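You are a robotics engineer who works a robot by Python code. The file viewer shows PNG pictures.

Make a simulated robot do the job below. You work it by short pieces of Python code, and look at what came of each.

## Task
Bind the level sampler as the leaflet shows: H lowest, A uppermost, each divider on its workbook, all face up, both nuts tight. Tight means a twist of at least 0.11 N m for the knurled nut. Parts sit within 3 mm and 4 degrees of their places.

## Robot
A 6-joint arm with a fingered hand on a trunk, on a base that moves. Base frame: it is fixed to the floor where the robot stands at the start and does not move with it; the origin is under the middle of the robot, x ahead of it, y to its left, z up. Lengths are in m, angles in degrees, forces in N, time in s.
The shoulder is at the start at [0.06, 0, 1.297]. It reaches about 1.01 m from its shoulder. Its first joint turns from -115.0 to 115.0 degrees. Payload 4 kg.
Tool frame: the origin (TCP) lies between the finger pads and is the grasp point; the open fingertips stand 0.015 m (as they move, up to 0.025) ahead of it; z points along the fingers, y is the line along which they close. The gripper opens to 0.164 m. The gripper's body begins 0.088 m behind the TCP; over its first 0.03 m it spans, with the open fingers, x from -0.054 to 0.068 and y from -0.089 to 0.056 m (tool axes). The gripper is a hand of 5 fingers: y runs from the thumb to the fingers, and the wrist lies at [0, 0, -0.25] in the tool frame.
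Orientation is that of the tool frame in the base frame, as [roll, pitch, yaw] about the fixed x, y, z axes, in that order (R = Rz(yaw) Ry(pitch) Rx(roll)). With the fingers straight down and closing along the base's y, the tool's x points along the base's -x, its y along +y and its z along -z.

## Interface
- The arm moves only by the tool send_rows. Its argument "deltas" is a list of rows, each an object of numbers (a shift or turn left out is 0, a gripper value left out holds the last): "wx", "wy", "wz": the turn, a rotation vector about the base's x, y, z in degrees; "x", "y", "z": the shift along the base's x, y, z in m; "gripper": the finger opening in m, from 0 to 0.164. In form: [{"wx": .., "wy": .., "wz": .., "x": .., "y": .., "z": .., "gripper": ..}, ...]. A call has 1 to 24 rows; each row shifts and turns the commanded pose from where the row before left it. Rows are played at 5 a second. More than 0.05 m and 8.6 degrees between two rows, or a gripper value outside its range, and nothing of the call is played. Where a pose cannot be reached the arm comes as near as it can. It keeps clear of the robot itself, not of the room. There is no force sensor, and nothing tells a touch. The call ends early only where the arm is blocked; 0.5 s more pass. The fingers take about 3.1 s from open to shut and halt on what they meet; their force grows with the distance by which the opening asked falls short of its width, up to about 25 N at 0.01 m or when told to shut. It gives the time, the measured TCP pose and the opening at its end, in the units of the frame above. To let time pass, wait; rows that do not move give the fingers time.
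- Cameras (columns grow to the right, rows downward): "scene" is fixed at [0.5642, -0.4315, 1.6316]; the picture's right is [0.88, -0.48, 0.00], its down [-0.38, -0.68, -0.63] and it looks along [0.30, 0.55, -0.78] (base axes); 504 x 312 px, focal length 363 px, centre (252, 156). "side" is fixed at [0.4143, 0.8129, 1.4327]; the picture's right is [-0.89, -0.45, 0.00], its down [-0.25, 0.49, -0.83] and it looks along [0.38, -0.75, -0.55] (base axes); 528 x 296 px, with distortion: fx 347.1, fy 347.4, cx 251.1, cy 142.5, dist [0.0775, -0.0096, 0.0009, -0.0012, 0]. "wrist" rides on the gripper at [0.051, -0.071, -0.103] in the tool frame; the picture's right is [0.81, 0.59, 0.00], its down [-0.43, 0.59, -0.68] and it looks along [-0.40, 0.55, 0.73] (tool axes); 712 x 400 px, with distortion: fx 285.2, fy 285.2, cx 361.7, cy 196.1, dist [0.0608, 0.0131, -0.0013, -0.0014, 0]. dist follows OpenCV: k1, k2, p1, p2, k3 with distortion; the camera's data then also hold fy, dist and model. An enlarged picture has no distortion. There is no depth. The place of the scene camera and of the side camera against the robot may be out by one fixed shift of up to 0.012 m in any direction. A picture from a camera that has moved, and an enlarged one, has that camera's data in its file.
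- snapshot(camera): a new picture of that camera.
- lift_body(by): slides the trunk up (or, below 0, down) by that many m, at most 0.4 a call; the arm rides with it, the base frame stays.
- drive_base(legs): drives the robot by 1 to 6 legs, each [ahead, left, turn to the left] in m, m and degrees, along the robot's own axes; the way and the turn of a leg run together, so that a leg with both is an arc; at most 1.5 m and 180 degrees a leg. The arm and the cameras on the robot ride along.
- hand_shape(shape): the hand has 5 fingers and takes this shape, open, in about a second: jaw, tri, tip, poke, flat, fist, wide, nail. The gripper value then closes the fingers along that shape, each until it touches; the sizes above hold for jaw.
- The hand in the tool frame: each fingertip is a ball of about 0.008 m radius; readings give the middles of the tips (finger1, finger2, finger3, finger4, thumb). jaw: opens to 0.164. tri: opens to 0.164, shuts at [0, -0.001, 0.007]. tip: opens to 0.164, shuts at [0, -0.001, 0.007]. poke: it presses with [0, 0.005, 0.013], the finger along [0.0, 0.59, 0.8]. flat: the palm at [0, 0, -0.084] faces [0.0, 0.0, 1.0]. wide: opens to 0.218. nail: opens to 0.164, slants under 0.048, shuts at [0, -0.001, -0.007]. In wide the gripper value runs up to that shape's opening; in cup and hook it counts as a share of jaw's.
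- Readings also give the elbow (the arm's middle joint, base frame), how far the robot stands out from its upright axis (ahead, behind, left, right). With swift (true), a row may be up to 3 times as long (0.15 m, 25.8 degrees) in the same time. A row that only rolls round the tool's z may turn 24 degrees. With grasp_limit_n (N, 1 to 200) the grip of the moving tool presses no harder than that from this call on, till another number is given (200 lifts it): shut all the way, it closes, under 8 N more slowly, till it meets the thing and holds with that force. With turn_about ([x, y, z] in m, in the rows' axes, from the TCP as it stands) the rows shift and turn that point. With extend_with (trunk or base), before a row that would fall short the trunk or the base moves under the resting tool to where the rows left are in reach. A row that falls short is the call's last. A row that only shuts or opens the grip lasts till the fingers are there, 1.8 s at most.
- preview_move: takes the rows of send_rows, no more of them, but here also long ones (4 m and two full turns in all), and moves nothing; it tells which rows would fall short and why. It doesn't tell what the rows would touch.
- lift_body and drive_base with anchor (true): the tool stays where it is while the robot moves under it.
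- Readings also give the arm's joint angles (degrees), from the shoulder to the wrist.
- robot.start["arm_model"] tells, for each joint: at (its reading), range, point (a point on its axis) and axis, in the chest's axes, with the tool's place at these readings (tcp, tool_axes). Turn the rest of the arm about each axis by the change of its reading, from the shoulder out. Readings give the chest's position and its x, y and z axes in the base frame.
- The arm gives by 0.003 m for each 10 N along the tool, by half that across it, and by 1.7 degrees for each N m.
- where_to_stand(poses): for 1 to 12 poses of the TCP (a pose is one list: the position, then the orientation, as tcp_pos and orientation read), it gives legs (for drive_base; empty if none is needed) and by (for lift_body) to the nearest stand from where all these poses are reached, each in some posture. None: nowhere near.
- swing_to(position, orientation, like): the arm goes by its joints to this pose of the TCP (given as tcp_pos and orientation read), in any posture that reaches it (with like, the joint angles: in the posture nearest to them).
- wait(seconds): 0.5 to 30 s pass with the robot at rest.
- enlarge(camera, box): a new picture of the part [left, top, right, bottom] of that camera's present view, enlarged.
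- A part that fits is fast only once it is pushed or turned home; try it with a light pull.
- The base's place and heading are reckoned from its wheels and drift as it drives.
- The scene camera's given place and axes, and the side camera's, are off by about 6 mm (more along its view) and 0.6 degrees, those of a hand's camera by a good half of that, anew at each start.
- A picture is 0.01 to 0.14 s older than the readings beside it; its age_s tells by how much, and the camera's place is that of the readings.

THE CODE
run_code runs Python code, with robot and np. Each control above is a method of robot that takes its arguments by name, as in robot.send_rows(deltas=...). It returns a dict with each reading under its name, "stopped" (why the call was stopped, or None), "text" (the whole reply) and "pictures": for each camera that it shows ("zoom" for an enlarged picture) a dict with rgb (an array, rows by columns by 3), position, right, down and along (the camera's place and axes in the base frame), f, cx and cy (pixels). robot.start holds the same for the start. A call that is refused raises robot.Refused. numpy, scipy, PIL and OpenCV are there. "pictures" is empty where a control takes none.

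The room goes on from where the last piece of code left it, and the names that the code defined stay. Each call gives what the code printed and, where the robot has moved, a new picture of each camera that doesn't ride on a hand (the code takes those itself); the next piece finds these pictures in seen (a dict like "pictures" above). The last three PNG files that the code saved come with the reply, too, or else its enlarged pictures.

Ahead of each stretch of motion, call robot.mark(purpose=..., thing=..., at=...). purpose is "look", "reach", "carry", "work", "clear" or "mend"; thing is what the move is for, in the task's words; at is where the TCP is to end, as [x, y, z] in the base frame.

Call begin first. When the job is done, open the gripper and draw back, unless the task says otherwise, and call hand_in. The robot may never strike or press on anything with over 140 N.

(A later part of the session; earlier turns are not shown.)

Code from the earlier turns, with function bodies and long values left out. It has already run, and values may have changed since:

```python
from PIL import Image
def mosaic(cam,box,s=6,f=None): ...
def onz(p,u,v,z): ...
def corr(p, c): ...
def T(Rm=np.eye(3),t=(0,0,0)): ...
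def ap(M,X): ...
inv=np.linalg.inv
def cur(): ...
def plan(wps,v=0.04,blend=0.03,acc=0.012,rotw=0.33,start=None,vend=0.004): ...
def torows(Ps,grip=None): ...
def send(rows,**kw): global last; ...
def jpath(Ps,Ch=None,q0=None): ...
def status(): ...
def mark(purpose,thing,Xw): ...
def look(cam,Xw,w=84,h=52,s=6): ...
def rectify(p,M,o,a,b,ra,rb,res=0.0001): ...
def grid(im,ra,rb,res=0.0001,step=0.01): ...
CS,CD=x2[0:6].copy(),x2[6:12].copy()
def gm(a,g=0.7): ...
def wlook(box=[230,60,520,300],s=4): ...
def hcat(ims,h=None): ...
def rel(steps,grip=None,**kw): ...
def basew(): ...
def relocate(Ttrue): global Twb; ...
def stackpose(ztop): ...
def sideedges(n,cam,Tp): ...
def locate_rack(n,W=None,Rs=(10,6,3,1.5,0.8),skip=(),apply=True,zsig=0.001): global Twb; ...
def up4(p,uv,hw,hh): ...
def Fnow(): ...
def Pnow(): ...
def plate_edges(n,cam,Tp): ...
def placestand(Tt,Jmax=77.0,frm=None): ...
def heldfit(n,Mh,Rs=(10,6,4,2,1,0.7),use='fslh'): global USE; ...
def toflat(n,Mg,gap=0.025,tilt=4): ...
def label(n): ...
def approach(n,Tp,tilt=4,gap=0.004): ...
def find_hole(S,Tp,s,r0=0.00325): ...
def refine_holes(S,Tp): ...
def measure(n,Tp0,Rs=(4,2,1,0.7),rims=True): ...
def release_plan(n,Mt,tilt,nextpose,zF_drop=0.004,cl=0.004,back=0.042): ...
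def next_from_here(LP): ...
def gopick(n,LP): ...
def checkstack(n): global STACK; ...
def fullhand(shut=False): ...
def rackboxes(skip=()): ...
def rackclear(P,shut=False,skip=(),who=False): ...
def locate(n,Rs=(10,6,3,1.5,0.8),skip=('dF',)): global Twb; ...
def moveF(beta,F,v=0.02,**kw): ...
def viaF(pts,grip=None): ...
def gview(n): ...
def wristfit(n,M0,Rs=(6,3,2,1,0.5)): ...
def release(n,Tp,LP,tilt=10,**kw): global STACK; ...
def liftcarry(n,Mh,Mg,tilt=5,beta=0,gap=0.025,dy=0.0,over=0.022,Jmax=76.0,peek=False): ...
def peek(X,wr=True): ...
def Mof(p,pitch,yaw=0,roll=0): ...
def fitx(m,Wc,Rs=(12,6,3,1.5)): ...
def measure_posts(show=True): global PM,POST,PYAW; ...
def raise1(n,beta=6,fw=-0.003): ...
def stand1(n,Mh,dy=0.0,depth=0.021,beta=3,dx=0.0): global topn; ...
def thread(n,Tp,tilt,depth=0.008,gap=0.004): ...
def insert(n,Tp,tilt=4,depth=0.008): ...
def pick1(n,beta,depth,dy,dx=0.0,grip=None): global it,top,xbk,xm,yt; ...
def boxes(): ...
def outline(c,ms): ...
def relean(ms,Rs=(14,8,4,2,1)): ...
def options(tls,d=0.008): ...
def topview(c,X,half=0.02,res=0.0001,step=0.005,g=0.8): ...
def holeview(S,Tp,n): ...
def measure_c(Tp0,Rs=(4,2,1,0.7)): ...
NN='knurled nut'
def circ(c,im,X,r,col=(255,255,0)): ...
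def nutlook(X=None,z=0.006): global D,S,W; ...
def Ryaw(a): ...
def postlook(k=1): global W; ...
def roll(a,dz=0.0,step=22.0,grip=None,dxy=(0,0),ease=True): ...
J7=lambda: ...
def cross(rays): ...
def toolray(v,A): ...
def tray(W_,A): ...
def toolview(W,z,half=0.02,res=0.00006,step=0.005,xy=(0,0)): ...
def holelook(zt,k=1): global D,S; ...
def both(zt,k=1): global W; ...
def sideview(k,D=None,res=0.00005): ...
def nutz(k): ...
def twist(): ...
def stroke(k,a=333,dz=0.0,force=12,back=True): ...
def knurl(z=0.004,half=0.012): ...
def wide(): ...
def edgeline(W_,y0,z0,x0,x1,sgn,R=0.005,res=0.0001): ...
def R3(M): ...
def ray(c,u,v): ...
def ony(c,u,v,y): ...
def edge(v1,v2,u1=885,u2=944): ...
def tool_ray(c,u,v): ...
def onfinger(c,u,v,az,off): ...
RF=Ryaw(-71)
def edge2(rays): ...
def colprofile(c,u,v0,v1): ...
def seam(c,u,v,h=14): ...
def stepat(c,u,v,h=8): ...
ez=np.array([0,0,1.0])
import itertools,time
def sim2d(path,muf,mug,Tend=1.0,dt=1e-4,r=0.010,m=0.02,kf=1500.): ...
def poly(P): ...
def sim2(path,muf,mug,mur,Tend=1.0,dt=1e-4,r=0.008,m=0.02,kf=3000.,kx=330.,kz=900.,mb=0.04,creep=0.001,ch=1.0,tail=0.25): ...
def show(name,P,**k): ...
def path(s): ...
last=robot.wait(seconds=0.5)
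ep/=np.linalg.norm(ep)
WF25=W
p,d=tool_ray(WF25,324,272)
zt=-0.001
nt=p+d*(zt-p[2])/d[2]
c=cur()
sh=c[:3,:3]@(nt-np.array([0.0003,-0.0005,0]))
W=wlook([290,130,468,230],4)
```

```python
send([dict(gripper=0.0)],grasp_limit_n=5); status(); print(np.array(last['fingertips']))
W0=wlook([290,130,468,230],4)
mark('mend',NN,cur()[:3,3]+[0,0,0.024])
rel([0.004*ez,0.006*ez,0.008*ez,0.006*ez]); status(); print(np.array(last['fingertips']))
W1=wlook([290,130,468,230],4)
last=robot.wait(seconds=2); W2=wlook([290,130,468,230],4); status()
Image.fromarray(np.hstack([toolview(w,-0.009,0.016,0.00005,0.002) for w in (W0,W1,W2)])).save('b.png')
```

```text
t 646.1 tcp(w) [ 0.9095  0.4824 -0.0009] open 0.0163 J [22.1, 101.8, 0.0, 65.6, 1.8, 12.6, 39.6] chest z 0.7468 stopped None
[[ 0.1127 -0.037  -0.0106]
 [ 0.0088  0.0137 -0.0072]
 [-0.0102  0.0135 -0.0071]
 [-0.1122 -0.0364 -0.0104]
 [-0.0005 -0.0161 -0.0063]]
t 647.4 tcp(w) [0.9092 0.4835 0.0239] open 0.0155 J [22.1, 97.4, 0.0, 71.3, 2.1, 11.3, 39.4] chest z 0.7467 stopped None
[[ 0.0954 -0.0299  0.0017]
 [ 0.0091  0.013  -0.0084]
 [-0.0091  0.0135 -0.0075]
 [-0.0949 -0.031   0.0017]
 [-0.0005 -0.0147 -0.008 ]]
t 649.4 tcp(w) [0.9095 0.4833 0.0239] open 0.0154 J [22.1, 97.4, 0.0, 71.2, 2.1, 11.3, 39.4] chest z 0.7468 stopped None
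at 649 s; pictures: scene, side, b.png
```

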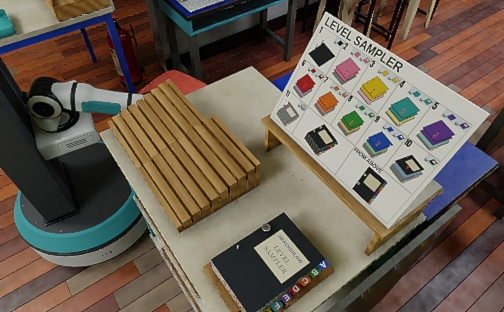

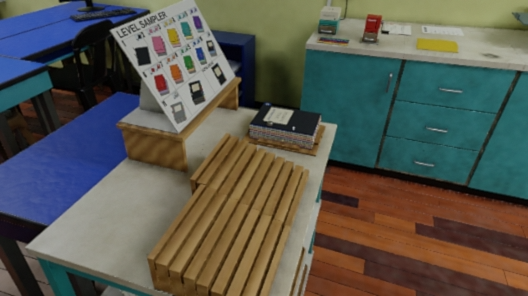

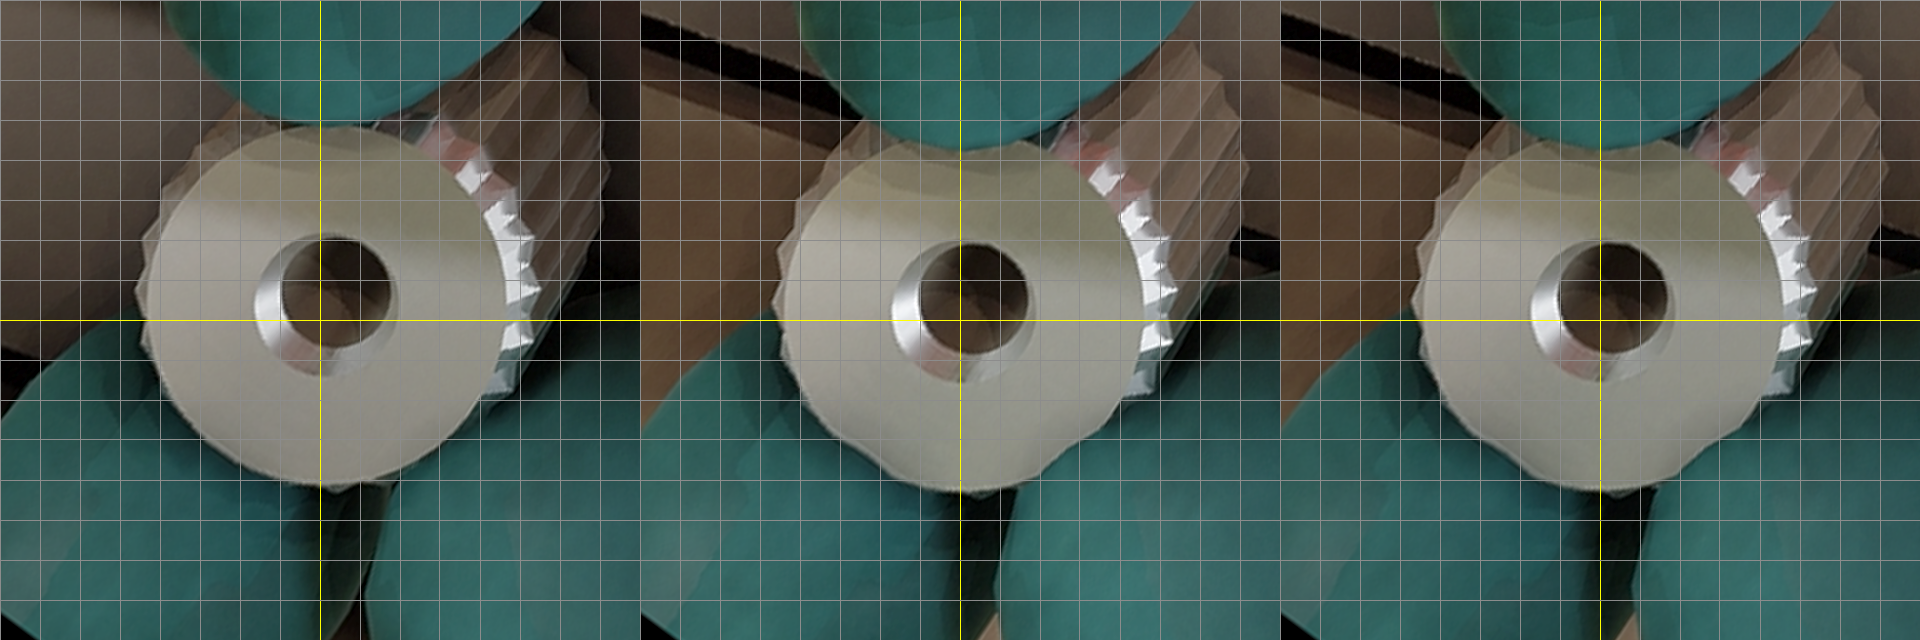

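```python
Xr=np.array([0.75,0.18,0.8835])
S=corr(mosaic('scene',[105,75,265,235],s=6),CS); D=corr(mosaic('side',[140,130,320,296],s=6),CD)
ra=(-0.15,0.15); rb=(-0.24,0.24)
ims=[grid(gm(rectify(c,np.eye(4),Xr,[1,0,0],[0,-1,0],ra,rb,0.00035),0.7),ra,rb,0.00035,0.05) for c in (S,D)]
Image.fromarray(np.hstack(ims)).save('a.png')
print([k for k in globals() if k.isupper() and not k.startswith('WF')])
```

```text
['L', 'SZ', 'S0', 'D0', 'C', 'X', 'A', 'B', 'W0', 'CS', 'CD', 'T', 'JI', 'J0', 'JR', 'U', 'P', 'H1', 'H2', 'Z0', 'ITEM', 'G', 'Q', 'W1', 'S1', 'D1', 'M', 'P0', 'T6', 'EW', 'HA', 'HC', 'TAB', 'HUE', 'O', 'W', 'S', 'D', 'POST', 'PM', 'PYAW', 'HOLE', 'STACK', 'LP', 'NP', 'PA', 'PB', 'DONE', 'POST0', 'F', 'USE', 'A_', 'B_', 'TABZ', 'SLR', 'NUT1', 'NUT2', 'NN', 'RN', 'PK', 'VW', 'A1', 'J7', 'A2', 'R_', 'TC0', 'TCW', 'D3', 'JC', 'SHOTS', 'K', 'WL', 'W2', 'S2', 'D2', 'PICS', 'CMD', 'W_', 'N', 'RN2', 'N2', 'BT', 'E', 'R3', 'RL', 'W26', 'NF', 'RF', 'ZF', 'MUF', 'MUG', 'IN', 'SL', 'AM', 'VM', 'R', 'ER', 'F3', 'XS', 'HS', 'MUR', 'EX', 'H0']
at 649 s; pictures: a.png
```

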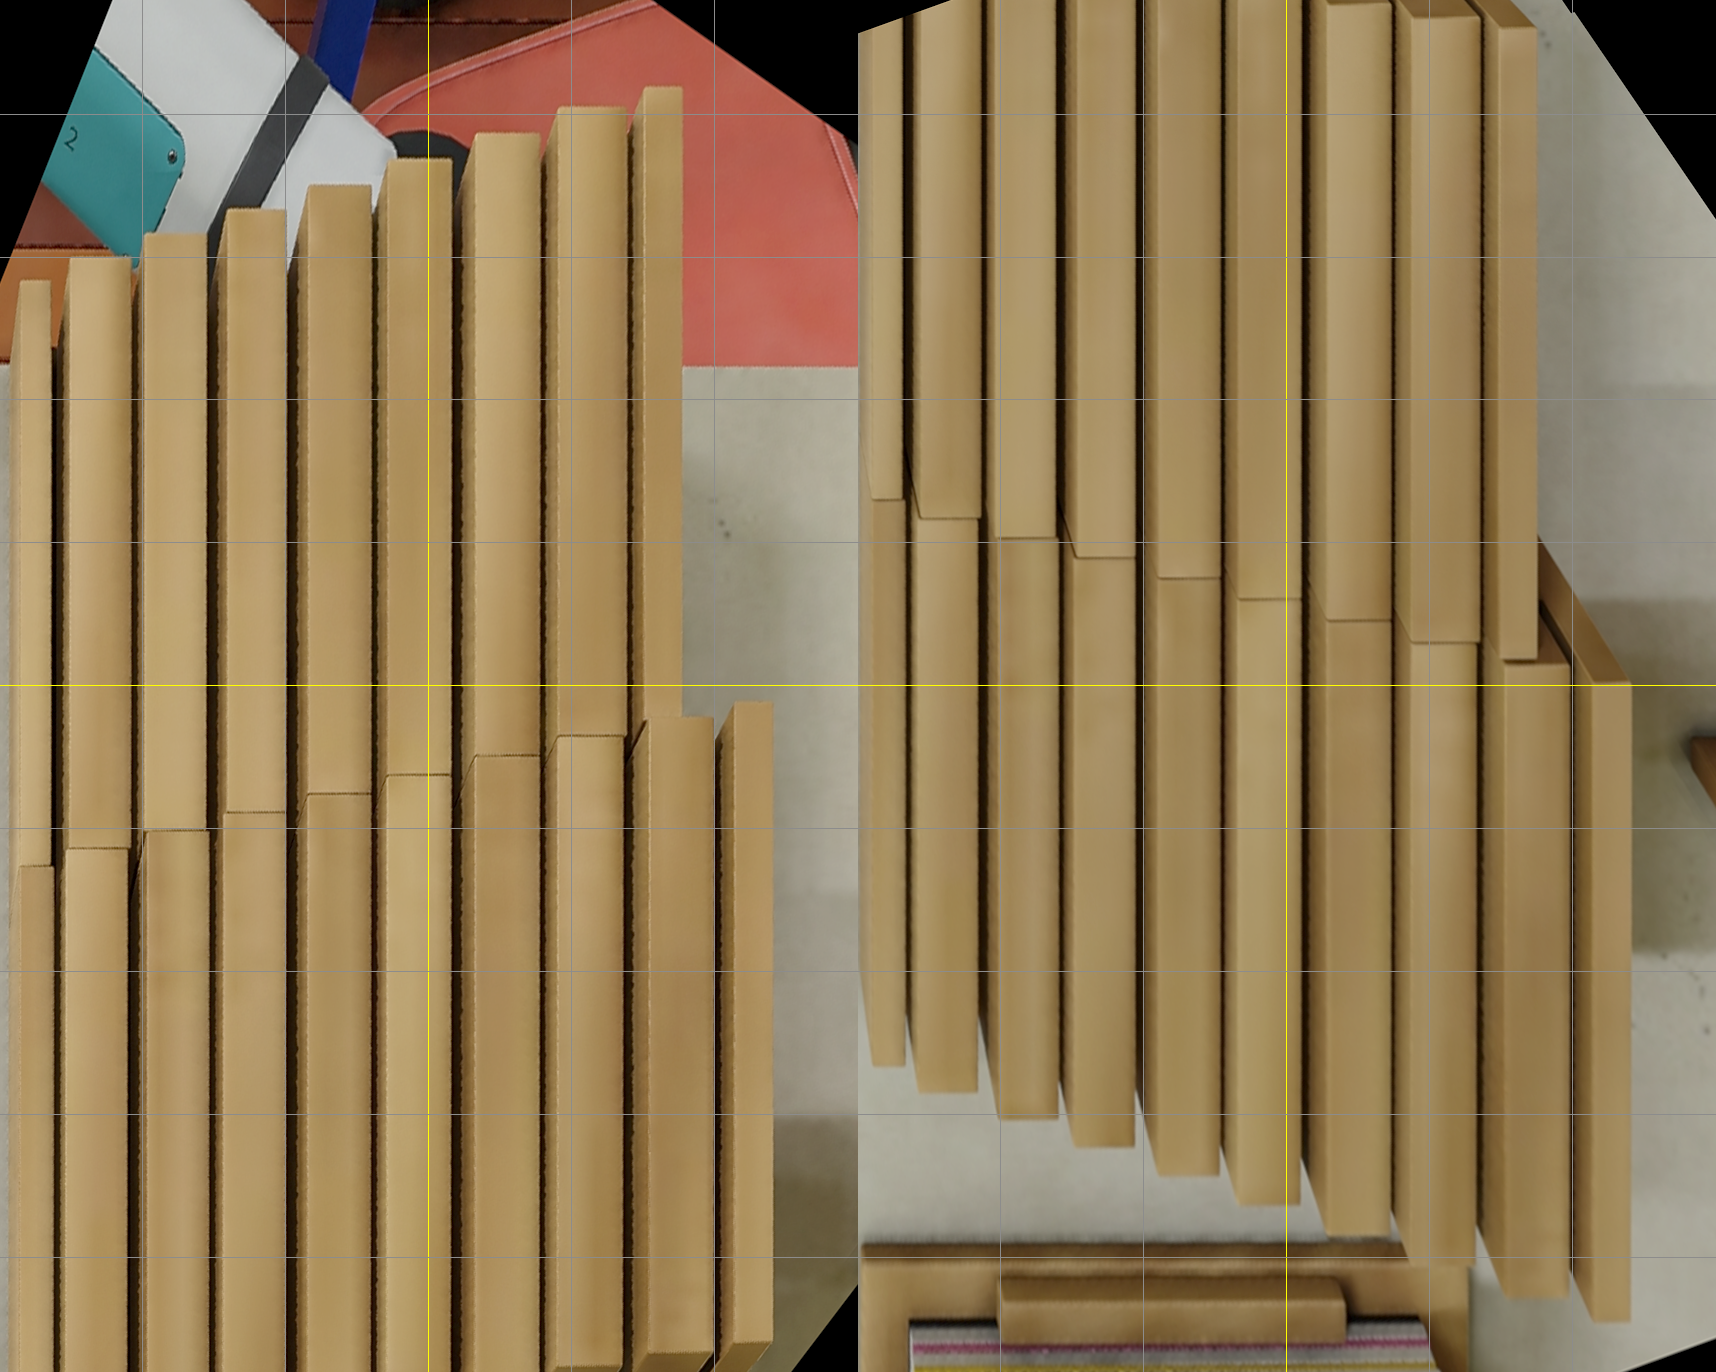

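```python
def sim3(path,muf,mug,slot,Tend=2.0,dt=1e-4,r=0.008,m=0.02,x0=-0.003,log=20):
    """push towards +u; upper bar u<0 at height 0, lower bars beyond"""
    n=len(muf); ch=1.0; V=np.array([(-10+ch,-6),(10-ch,-6),(10,-6+ch),(10,6-ch),(10-ch,6),(-10+ch,6),(-10,6-ch),(-10,-6+ch)])*1e-3; I=m*(3*0.01**2+0.012**2)/12
    E=np.roll(V,-1,0)-V; L2=(E**2).sum(1); NO=np.c_[E[:,1],-E[:,0]]/np.sqrt(L2)[:,None]; k=np.arange(n)
    bars=[(-0.023+0*slot,0*slot,0.0),(slot,0.028+0*slot,-0.0072),(0.028+slot,0.056+0*slot,-0.0144)]; cor=[(b[i],b[2]) for b in bars for i in (0,1)][1:5]
    x=np.full(n,x0); z=np.full(n,0.006); a=np.zeros(n); vx=a*0; vz=a*0; w=a*0; ug=np.zeros((8,n)); uc=np.zeros((4,n)); uf=a*0; kg=2e4; N=int(Tend/dt); b=path(0.0); out=[]
    for i in range(N):
        b2=path((i+1)/N); bv=(b2-b)/dt; b=b2; c,s=np.cos(a),np.sin(a)
        rx=V[:,:1]*c-V[:,1:]*s; rz=V[:,:1]*s+V[:,1:]*c; X=x+rx; Z=z+rz; pen=X*0; nx=X*0; nz=X*0+1
        for l,h,t in bars:
            ins=(X>l)&(X<h)&(Z<t); d=np.stack([t-Z,X-l,h-X]); j=d.argmin(0); pen=np.where(ins,d.min(0),pen); nx=np.where(ins,(j==2)*1.0-(j==1),nx); nz=np.where(ins,(j==0)*1.0,nz)
        px=vx-w*rz; pz=vz+w*rx; vn=px*nx+pz*nz; vt=px*nz-pz*nx
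        Fn=np.maximum(0,kg*pen-10*vn)*(pen>0); ug=np.clip(ug-kg*vt*dt,-mug*Fn,mug*Fn); Ft=np.clip(ug-5*vt,-mug*Fn,mug*Fn); fx=Fn*nx+Ft*nz; fz=Fn*nz-Ft*nx
        Fx=fx.sum(0); Fz=fz.sum(0)-m*9.81; Tq=(rx*fz-rz*fx).sum(0)
        for q,(cx,cz) in enumerate(cor):
            ax=cx-x; az=cz-z; lx=ax*c+az*s; lz=-ax*s+az*c; d=(V[:,:1]-lx)*NO[:,:1]+(V[:,1:]-lz)*NO[:,1:]; j=d.argmin(0); p=d[j,k]; ex=-(NO[j,0]*c-NO[j,1]*s); ez_=-(NO[j,0]*s+NO[j,1]*c)
            px=vx-w*az; pz=vz+w*ax; vn=px*ex+pz*ez_; vt=px*ez_-pz*ex; fn=np.maximum(0,kg*p-10*vn)*(p>0); uc[q]=np.clip(uc[q]-kg*vt*dt,-mug*fn,mug*fn); ft=np.clip(uc[q]-5*vt,-mug*fn,mug*fn)
            fx=fn*ex+ft*ez_; fz=fn*ez_-ft*ex; Fx+=fx; Fz+=fz; Tq+=ax*fz-az*fx
        lx=(b[0]-x)*c+(b[1]-z)*s; lz=-(b[0]-x)*s+(b[1]-z)*c
        t=np.clip(((lx-V[:,:1])*E[:,:1]+(lz-V[:,1:])*E[:,1:])/L2[:,None],0,1); qx=V[:,:1]+t*E[:,:1]; qz=V[:,1:]+t*E[:,1:]; d2=(qx-lx)**2+(qz-lz)**2; j=d2.argmin(0)
        qx,qz,d=qx[j,k],qz[j,k],np.sqrt(d2[j,k])+1e-9; nx=((qx-lx)*c-(qz-lz)*s)/d; nz=((qx-lx)*s+(qz-lz)*c)/d; ax=qx*c-qz*s; az=qx*s+qz*c
        ex=vx-w*az-bv[0]; ez_=vz+w*ax-bv[1]; vn=ex*nx+ez_*nz; vt=-ex*nz+ez_*nx
        fn=np.maximum(0,1000*(r-d)-3*vn)*(d<r); uf=np.clip(uf-1500*vt*dt,-muf*fn,muf*fn); ft=np.clip(uf-3*vt,-muf*fn,muf*fn)
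        fx=fn*nx-ft*nz; fz=fn*nz+ft*nx; Fx+=fx; Fz+=fz; Tq+=ax*fz-az*fx
        vx=vx+Fx/m*dt; vz=vz+Fz/m*dt; w=w+Tq/I*dt; x=x+vx*dt; z=z+vz*dt; a=a+w*dt
        if (i+1)%(N//log)==0: out.append((b[0]*1000,np.degrees(-a),x*1000))
    return out
G=np.array(list(itertools.product([9.0,11.5],[0,0.25],[3.5,6],[0.25,0.4,0.7])))
def path(s): u=s*40; return np.array([-21.5+u+0*G[:,0],G[:,0]+G[:,1]*np.clip(u-4,0,16)])*1e-3
out=sim3(path,G[:,0]*0+1.0,G[:,3],G[:,2]*1e-3,Tend=2.5)
print(' '*26,' '.join('%6.1f'%o[0][0] for o in out))
for i,g in enumerate(G): print('%-26s'%(g,),' '.join('%3d/%2d'%(o[1][i],o[2][i]) for o in out))
```

```text
-19.5  -17.5  -15.5  -13.5  -11.5   -9.5   -7.5   -5.5   -3.5   -1.5    0.5    2.5    4.5    6.5    8.5   10.5   12.5   14.5   16.5   18.5
[9.   0.   3.5  0.25]        0/-1   0/ 0  54/ 7  90/15  90/16  90/16  90/16  90/16  90/16  90/16  90/16  90/16  90/18  90/20  90/22  94/23 102/25 101/30 180/46 328/71
[9.  0.  3.5 0.4]            0/-1   0/ 0  51/ 6  97/15  90/13  90/13  90/13  90/13  90/13  90/13  90/14  90/16  90/18  90/20  90/22  94/23 102/25 109/29 180/41 179/41
[9.  0.  3.5 0.7]            0/-1   1/ 0   5/ 1  53/ 7  49/ 6  53/ 7  73/11 128/20 267/39 309/45 449/62 569/75 688/88 808/101 928/114 1047/126 1167/139 1287/152 1406/165 1526/178
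[9.   0.   6.   0.25]        0/-1   0/ 0  54/ 7  90/15  90/16  90/16  90/16  90/16  90/16  90/16  90/16  90/16  90/18  90/20  90/22  94/23 102/25 101/30 179/43 180/43
[9.  0.  6.  0.4]            0/-1   0/ 0  51/ 6  97/15  90/13  90/13  90/13  90/13  90/13  90/13  90/14  90/16  90/18  90/20  90/22  94/23 102/25 109/29 180/45 179/45
[9.  0.  6.  0.7]            0/-1   1/ 0   5/ 1  53/ 7  49/ 6  53/ 7  73/11 128/20 267/39 309/45 449/62 569/75 688/88 808/101 928/114 1047/126 1167/139 1287/152 1406/165 1526/178
[9.   0.25 3.5  0.25]        0/-1   0/ 0  54/ 7  91/15  89/16  89/16  90/16  90/16  90/16  90/16  90/16  90/16  90/18  90/20  90/22  94/23 100/24 107/26 115/27 134/31
[9.   0.25 3.5  0.4 ]        0/-1   0/ 0  43/ 4  96/14  89/13  89/13  89/13  90/13  90/13  90/13  90/14  90/16  90/18  90/20  90/22  94/23 100/24 107/26 115/27 133/31
[9.   0.25 3.5  0.7 ]        0/-1   1/ 0   5/ 1  43/ 5  47/ 6  53/ 7  58/ 8  64/ 9  70/10 128/20 269/39 329/49 485/66 606/79 727/93 849/106 970/119 1091/133 1212/146 1334/159
[9.   0.25 6.   0.25]        0/-1   0/ 0  54/ 7  91/15  89/16  89/16  90/16  90/16  90/16  90/16  90/16  90/16  90/18  90/20  90/22  94/23 100/24 107/26 115/27 134/31
[9.   0.25 6.   0.4 ]        0/-1   0/ 0  43/ 4  96/14  89/13  89/13  89/13  90/13  90/13  90/13  90/14  90/16  90/18  90/20  90/22  94/23 100/24 107/26 115/27 133/31
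[9.   0.25 6.   0.7 ]        0/-1   1/ 0   5/ 1  43/ 5  47/ 6  53/ 7  58/ 8  64/ 9  70/10 128/20 269/39 329/49 485/66 606/79 727/93 849/106 970/119 1091/133 1212/146 1334/159
[11.5   0.    3.5   0.25]    0/-1   1/ 0  57/ 7  90/16  90/16  90/16  90/16  90/16  90/16  90/16  90/16  90/16  90/18  90/20  90/22  94/23 101/25 109/26 118/28 157/38
[11.5  0.   3.5  0.4]        0/-1   1/ 0  64/ 7  91/13  90/12  90/12  89/12  90/12  90/12  90/12  95/13 102/14 110/16 121/18 222/32 270/40 269/40 269/40 270/40 270/40
[11.5  0.   3.5  0.7]        0/-1   3/ 0   9/ 1  66/ 8  95/13  89/12  89/12  90/12  90/12  90/12  96/13 103/14 111/16 122/18 232/33 265/36 269/37 270/37 269/37 269/37
[11.5   0.    6.    0.25]    0/-1   1/ 0  57/ 7  90/16  90/16  90/16  90/16  90/16  90/16  90/16  90/16  90/16  90/18  90/20  90/22  94/23 101/25 109/26 118/28 154/38
[11.5  0.   6.   0.4]        0/-1   1/ 0  64/ 7  91/13  90/12  90/12  89/12  90/12  90/12  90/12  95/13 102/14 110/16 121/18 222/32 270/40 269/40 269/40 270/40 270/40
[11.5  0.   6.   0.7]        0/-1   3/ 0   9/ 1  66/ 8  95/13  89/12  89/12  90/12  90/12  90/12  96/13 103/14 111/16 122/18 232/33 263/36 271/37 269/37 270/37 269/37
[11.5   0.25  3.5   0.25]    0/-1   1/ 0  57/ 7  90/16  90/16  90/16  90/16  90/16  90/16  90/16  90/16  90/16  90/17  90/19  90/21  91/23  95/24 112/27 120/28 181/41
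[11.5   0.25  3.5   0.4 ]    0/-1   1/ 0  64/ 7  91/13  90/12  90/12  89/12  90/12  90/12  90/12  90/13  90/15  90/17  90/19  90/21  91/23  95/24 112/27 119/28 167/38
[11.5   0.25  3.5   0.7 ]    0/-1   3/ 0  10/ 1  27/ 3  93/12  87/11  90/12  90/12  89/12  90/12  93/12  97/13 118/17 181/27 302/43 452/62 590/78 728/93 866/108 1004/124
[11.5   0.25  6.    0.25]    0/-1   1/ 0  57/ 7  90/16  90/16  90/16  90/16  90/16  90/16  90/16  90/16  90/16  90/17  90/19  90/21  91/23  95/24 112/27 120/28 177/40
[11.5   0.25  6.    0.4 ]    0/-1   1/ 0  64/ 7  91/13  90/12  90/12  89/12  90/12  90/12  90/12  90/13  90/15  90/17  90/19  90/21  91/23  95/24 112/27 119/28 167/38
[11.5   0.25  6.    0.7 ]    0/-1   3/ 0  10/ 1  27/ 3  93/12  87/11  90/12  90/12  89/12  90/12  93/12  97/13 118/17 181/27 289/42 314/46 459/63 566/74 672/84 779/94
at 649 s; pictures: none, as the robot has not moved
```

```python
mark('carry',NN,[0.868,0.512,0.63])
Ps=plan([T(RF,[0.868,0.514,0.08])],v=0.015,acc=0.005); print(len(Ps)); send(torows(Ps)); status()
last=robot.lift_body(by=0.30); status()
W3=wlook([290,130,468,230],4)
if last['opening']>0.012: last=robot.lift_body(by=0.25); status()
W4=wlook([290,130,468,230],4); print(np.array(last['fingertips']))
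Image.fromarray(np.hstack([toolview(w,-0.009,0.016,0.00005,0.002) for w in (W2,W3,W4)])).save('b.png')
```

```text
8
t 651.2 tcp(w) [0.8654 0.5141 0.0804] open 0.0154 J [21.1, 86.0, 0.0, 91.5, -2.7, 2.4, 45.7] chest z 0.7467 stopped None
t 656.1 tcp(w) [0.8654 0.5129 0.3801] open 0.0155 J [21.1, 86.0, 0.0, 91.5, -3.1, 2.4, 46.0] chest z 1.0457 stopped None
t 660.1 tcp(w) [0.8668 0.5128 0.6282] open 0.0147 J [21.0, 85.9, 0.0, 91.6, -2.9, 2.4, 45.9] chest z 1.2978 stopped None
[[ 0.0942 -0.0297  0.0028]
 [ 0.0082  0.0128 -0.0073]
 [-0.0092  0.0132 -0.007 ]
 [-0.0925 -0.0298  0.0025]
 [-0.0005 -0.0147 -0.008 ]]
at 660 s; pictures: scene, side, b.png
```

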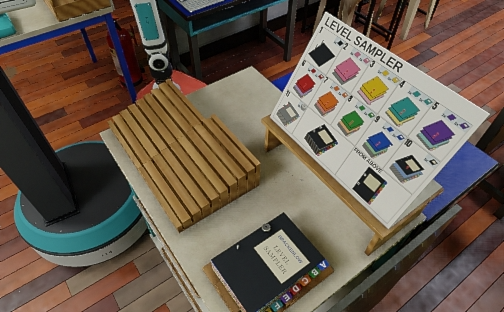

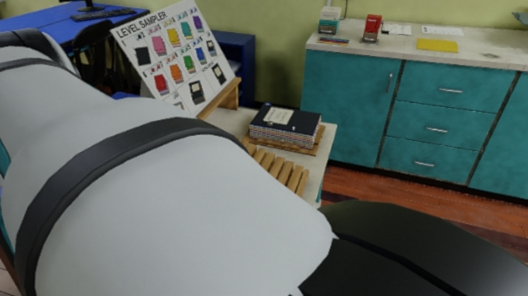

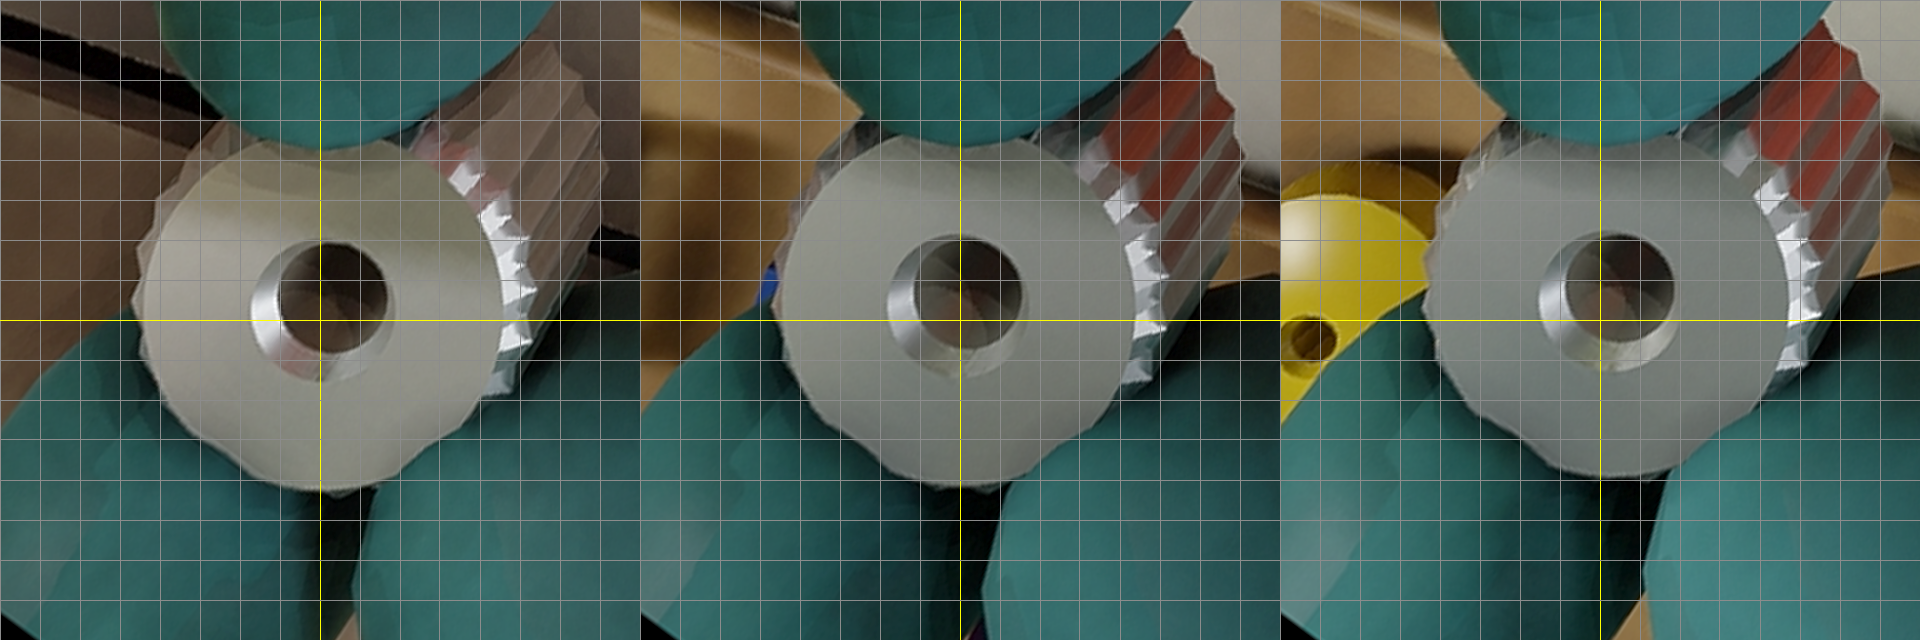

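```python
def rp(c,u,v): X=np.array([0.6+u*0.00035,0.42-v*0.00035,0.8835]); return np.array(c['position']),X-np.array(c['position'])
BARS={}
for k,(sl,sr,sv,dl,dr,dv) in {3:(227,286,812,1076,1135,558),4:(308,371,793,1158,1220,578),5:(387,451,775,1238,1301,599),6:(475,539,756,1327,1391,620),7:(557,626,736,1411,1480,642)}.items():
    a,e1=cross([rp(S,sl,sv),rp(D,dl-858,dv)]); b,e2=cross([rp(S,sr,sv),rp(D,dr-858,dv)]); BARS[k]=(a[0],b[0],(a[2]+b[2])/2); print(k,a.round(4),b.round(4),e1,e2)
RK=Ryaw(0); tg=np.array([BARS[5][0]+0.003,0.12,BARS[5][2]+0.035])
wps=[T(RF,[0.868,0.512,0.90]),T(Ryaw(-55),[0.85,0.45,0.945]),T(RK,[tg[0],tg[1]+0.03,0.94]),T(RK,tg)]
Ps=plan(wps,v=[0.04,0.04,0.04,0.02],acc=0.008,blend=0.03); Q,e,m,d=jpath(Ps); print(len(Ps),Q[-1].round(1),e,m,d)
```

```text
3 [0.6908 0.1778 0.8347] [0.713  0.1779 0.8347] [0.06, 0.06] [0.17, 0.17]
4 [0.719  0.178  0.8427] [0.7423 0.178  0.8427] [0.15, 0.15] [0.18, 0.18]
5 [0.7459 0.1778 0.8505] [0.7693 0.1778 0.8505] [0.25, 0.25] [0.24, 0.24]
6 [0.7754 0.1779 0.8583] [0.7987 0.1779 0.8583] [0.26, 0.26] [0.38, 0.38]
7 [0.802  0.178  0.8663] [0.8268 0.178  0.8663] [0.31, 0.31] [0.39, 0.39]
25 [ 60.   65.4  72.4  -0.   42.2 -67.5] 1.3551872452530322e-06 25.293564930125655 11.416215232396791
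at 660 s; pictures: none, as the robot has not moved
```

```python
mark('mend',NN,[tg[0],tg[1],BARS[5][2]])
send(torows(Ps)); status(); print(np.array(last['fingertips']))
W=wlook([230,60,520,260],4); WR1=W
Xb=np.array([BARS[5][0],0.12,BARS[5][2]]); S=look('scene',Xb+[0,0,0.02],84,52)
Image.fromarray(hcat([gm(W['rgb'],0.7),topview(W,Xb,0.04,0.00015,0.01)],700)).save('b.png'); Image.fromarray(hcat([gm(S['rgb'],0.7),toolview(W,-0.009,0.016,0.00005,0.002)],600)).save('a.png')
```

```text
t 665.9 tcp(w) [0.7478 0.1217 0.8887] open 0.0156 J [60.1, 64.7, 0.0, 72.9, 0.1, 42.5, -67.6] chest z 1.297 stopped None
[[ 0.0927 -0.0297  0.0041]
 [ 0.0094  0.0121 -0.0082]
 [-0.0102  0.0129 -0.0081]
 [-0.0925 -0.0298  0.0025]
 [-0.0005 -0.0147 -0.008 ]]
at 666 s; pictures: scene, side, b.png, a.png
```

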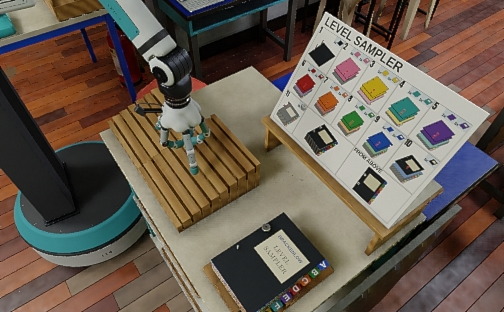

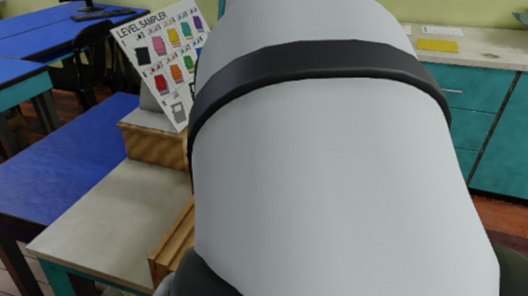

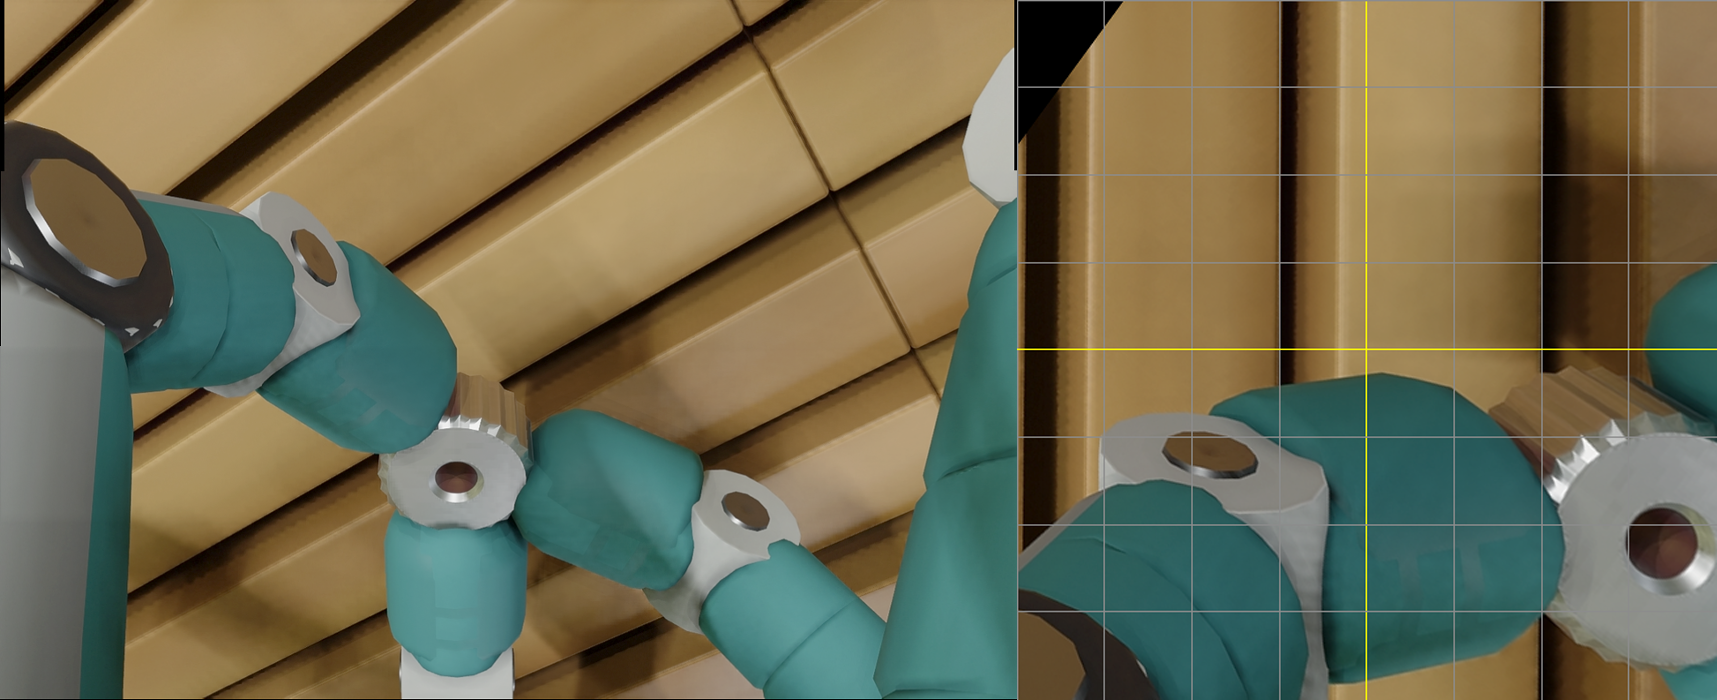

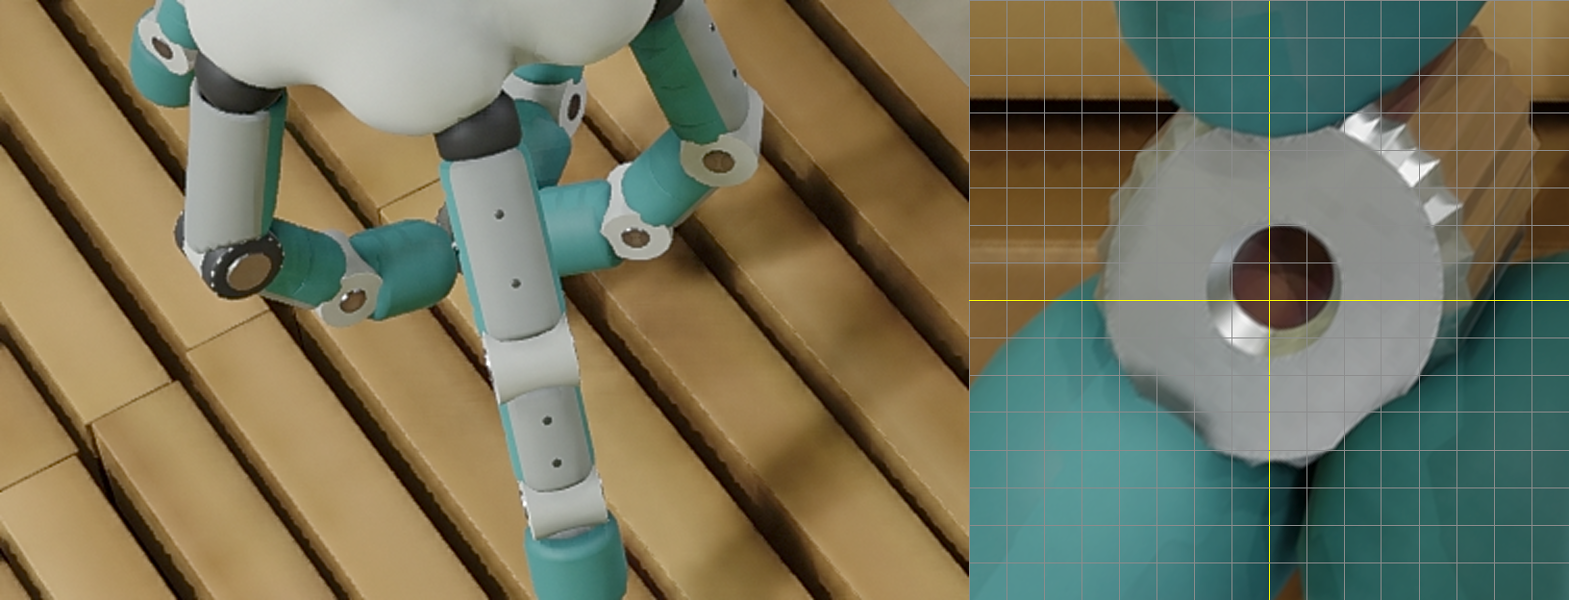

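```python
k_=WR1['rgb'].shape[0]/700; print('thumb DIP',onfinger(WR1,315*k_,257*k_,-90,0.0095),'PIP',onfinger(WR1,88*k_,222*k_,-90,0.011))
rel([(0,0,-0.006),(0,0,-0.009),(0,0,-0.008),(0,0,-0.005),(0,0,-0.002)]); status(); print(np.array(last['fingertips']))
W=wlook([230,60,520,260],4); WR2=W
S=look('scene',Xb,84,52)
Image.fromarray(hcat([gm(W['rgb'],0.7),topview(W,Xb-[0,0,0.0045],0.04,0.00015,0.01)],700)).save('b.png'); Image.fromarray(hcat([gm(S['rgb'],0.7),toolview(W,-0.009,0.016,0.00005,0.002)],600)).save('a.png')
```

```text
thumb DIP [ 37.7 -13.1] PIP [ 59.4 -39.6]
t 667.7 tcp(w) [0.7483 0.1219 0.856 ] open 0.0156 J [60.0, 68.7, 0.0, 70.5, 0.2, 41.0, -67.6] chest z 1.297 stopped None
[[ 0.0927 -0.0297  0.0041]
 [ 0.0094  0.0121 -0.0082]
 [-0.0102  0.0129 -0.0081]
 [-0.0925 -0.0298  0.0025]
 [-0.0005 -0.0147 -0.008 ]]
at 668 s; pictures: scene, side, b.png, a.png
```

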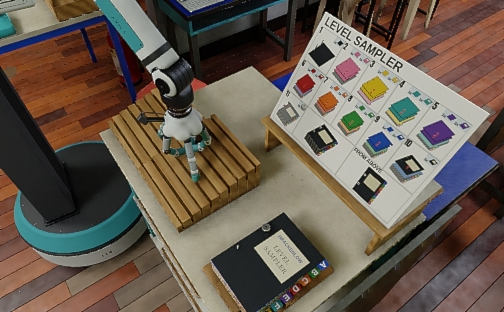

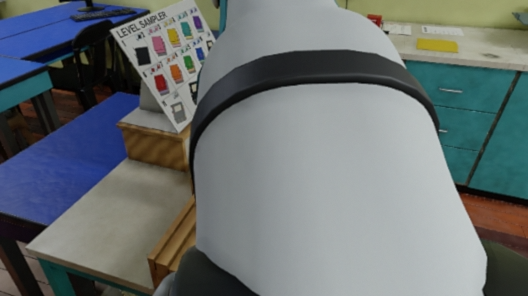

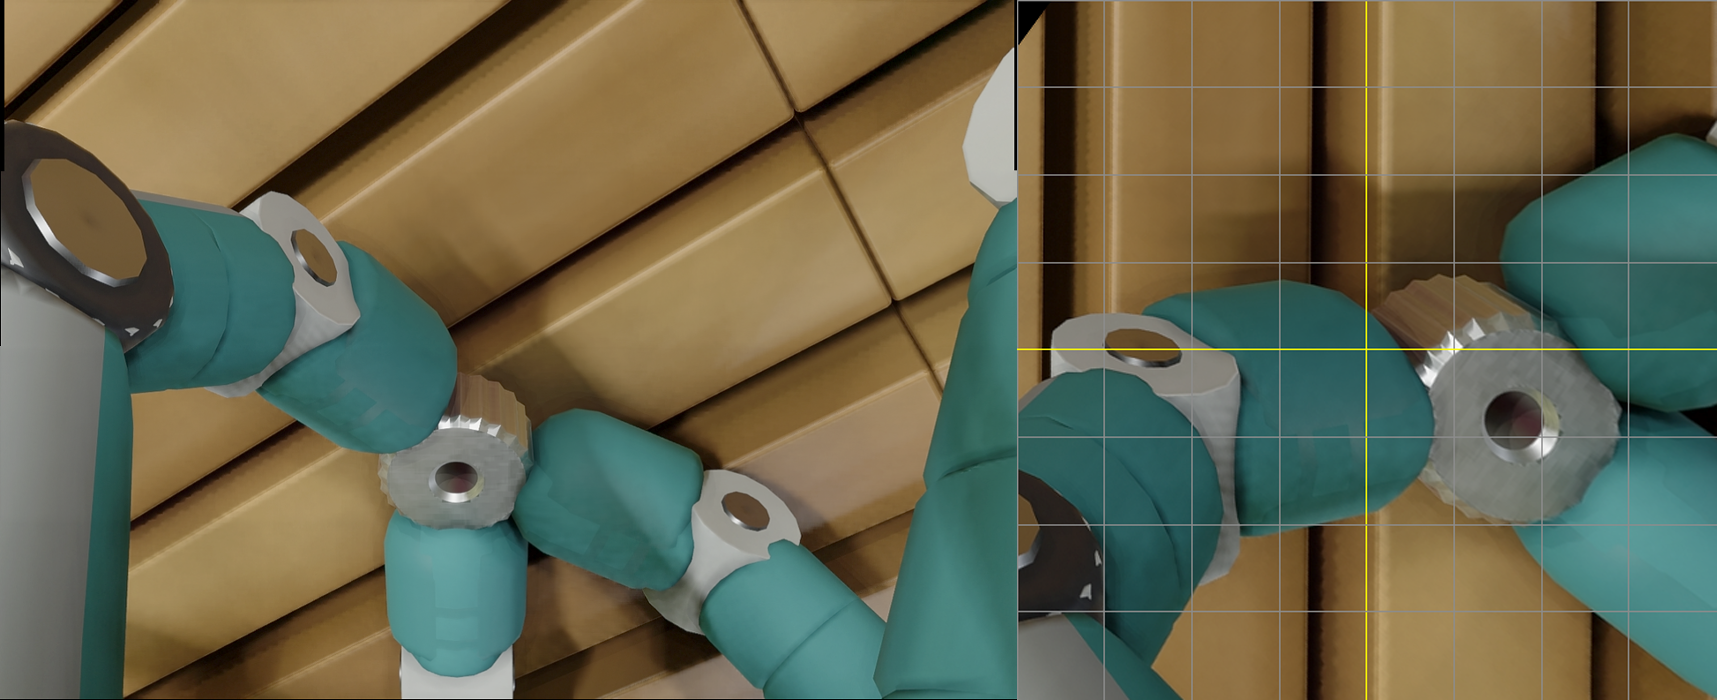

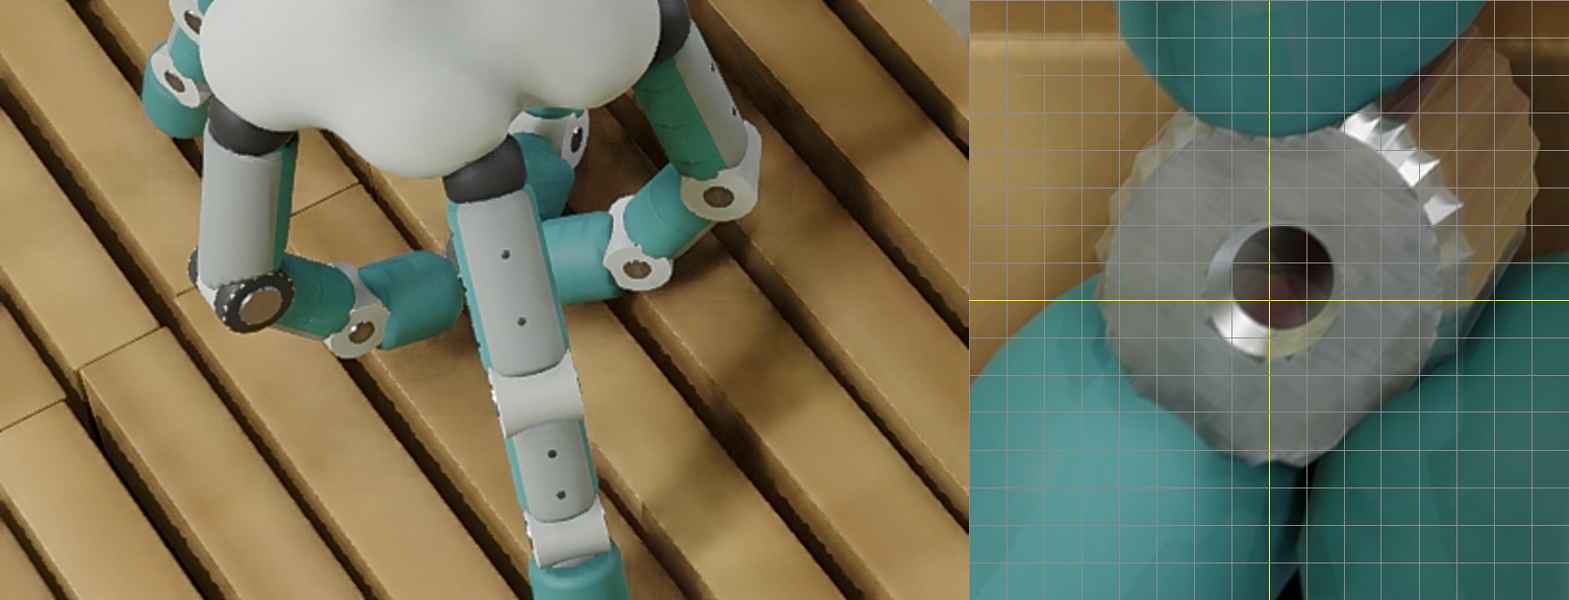

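```python
mark('mend',NN,cur()[:3,3]+[-0.012,0,-0.0015])
rel([(-0.0015,0,-0.0015),(0,0,0),(-0.002,0,0),(-0.002,0,0),(-0.002,0,0),(-0.002,0,0),(-0.002,0,0)],grip={1:0.027}); status(); print(np.array(last['fingertips']))
W=wlook([260,90,480,260],4); WR3=W
S=look('scene',Xb,84,52)
Image.fromarray(hcat([gm(W['rgb'],0.7),gm(S['rgb'],0.7)],640)).save('b.png')
```

```text
t 670.4 tcp(w) [0.7377 0.1215 0.8556] open 0.0271 J [61.1, 68.3, 0.0, 71.6, 0.2, 40.3, -68.6] chest z 1.297 stopped None
[[ 0.107  -0.035  -0.0056]
 [ 0.0131  0.0173 -0.007 ]
 [-0.0135  0.0168 -0.007 ]
 [-0.1053 -0.0331 -0.004 ]
 [-0.0004 -0.0224 -0.0078]]
at 670 s; pictures: scene, side, b.png
```

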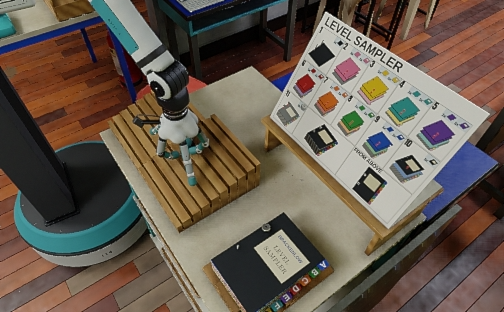

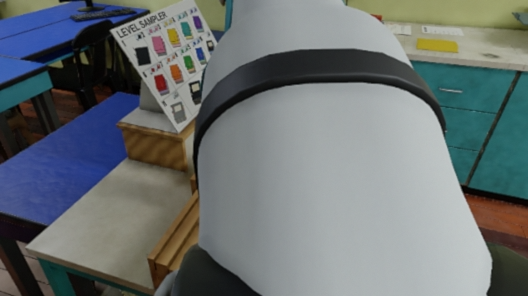

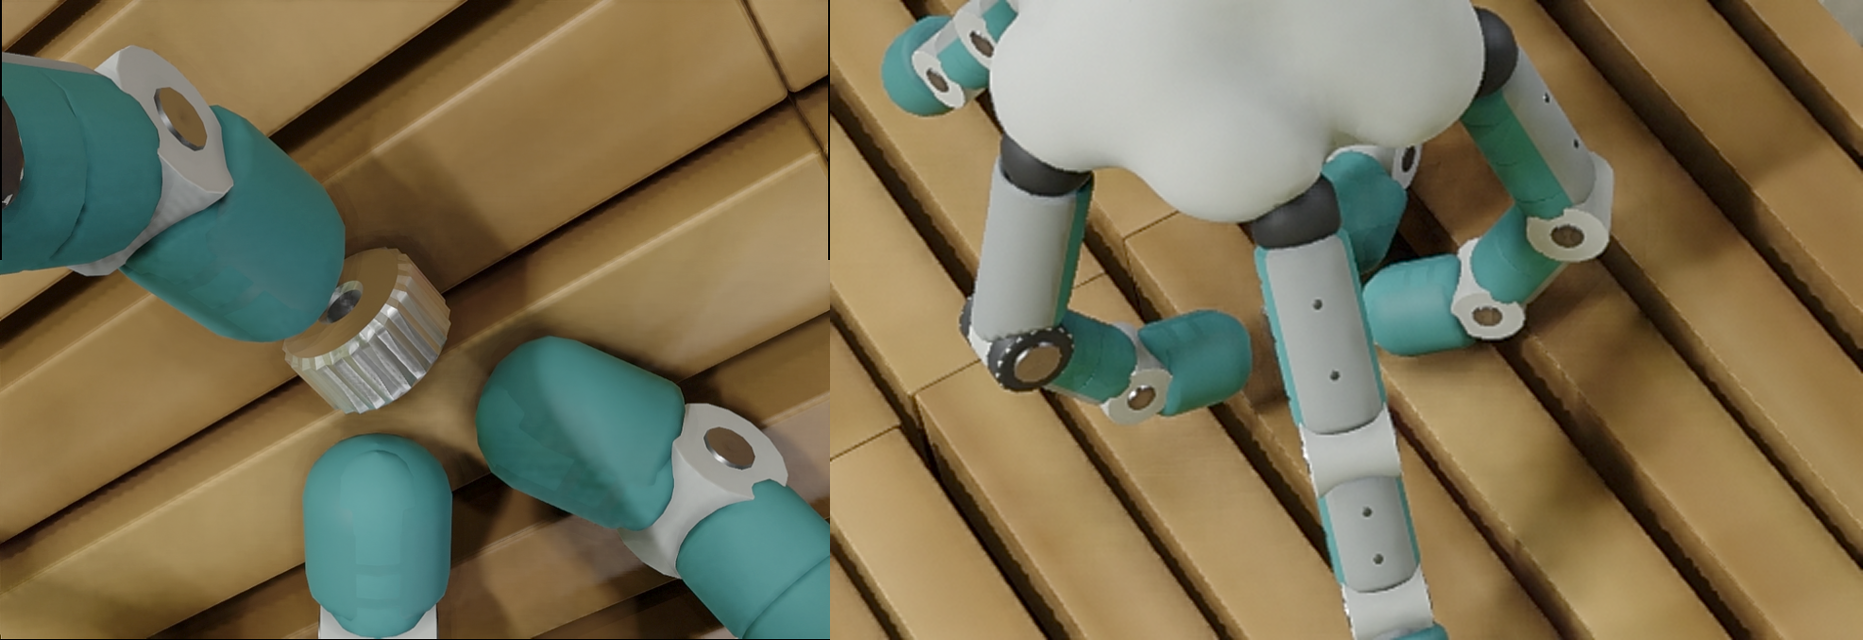

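```python
k_=WR3['rgb'].shape[0]/640; NR=onz(WR3,343*k_,302*k_,0.8427+0.010); print('front face centre',NR.round(4))
mark('mend',NN,[cur()[0,3],cur()[1,3],0.92])
rel([(0,0,0.006),(0,0,0.014),(0,0,0.02),(0,0,0.017),(0,0,0.008)],grip={2:0.034}); status()
Bw=basew(); a_=ap(inv(Bw),[0.25,0.60,0]); b_=ap(inv(Bw),[0.17,-0.24,0])-a_; print(a_,b_)
last=robot.drive_base(legs=[[float(a_[0]),float(a_[1]),0.0],[float(b_[0]),float(b_[1]),0.0]],anchor=True); status(); print(basew()[:2,3],last['robot x, y, heading'],last['text'][:300])
```

```text
front face centre [0.7278 0.1225 0.8527]
t 671.9 tcp(w) [0.7352 0.1219 0.9228] open 0.0328 J [61.0, 60.1, 0.0, 76.1, 0.1, 43.9, -68.5] chest z 1.297 stopped None
[-0.1793 -0.1427  0.    ] [ 0.0294 -0.8433  0.    ]
t 694.0 tcp(w) [0.7413 0.1166 0.9218] open 0.0328 J [-43.4, 58.1, 0.0, 80.2, 0.3, 41.5, 36.3] chest z 1.2966 stopped None
[ 0.1851 -0.2529] [0.2104, -0.2352, -1.6] time_s: 694.0
tcp_pos: [0.7342, 0.1789, 0.9218]
orientation: [-179.9, -0.2, 95.2]
opening: 0.0328
shape: nail
fingertips: [[0.1128, -0.0368, -0.0111], [0.0132, 0.0199, -0.0076], [-0.0153, 0.0206, -0.0075], [-0.1063, -0.0355, -0.0053], [0.0003, -0.0252, -0.0061]]
joint angles: [-43.4, 58.1, 0.0, 80.2
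at 694 s; pictures: scene, side
```

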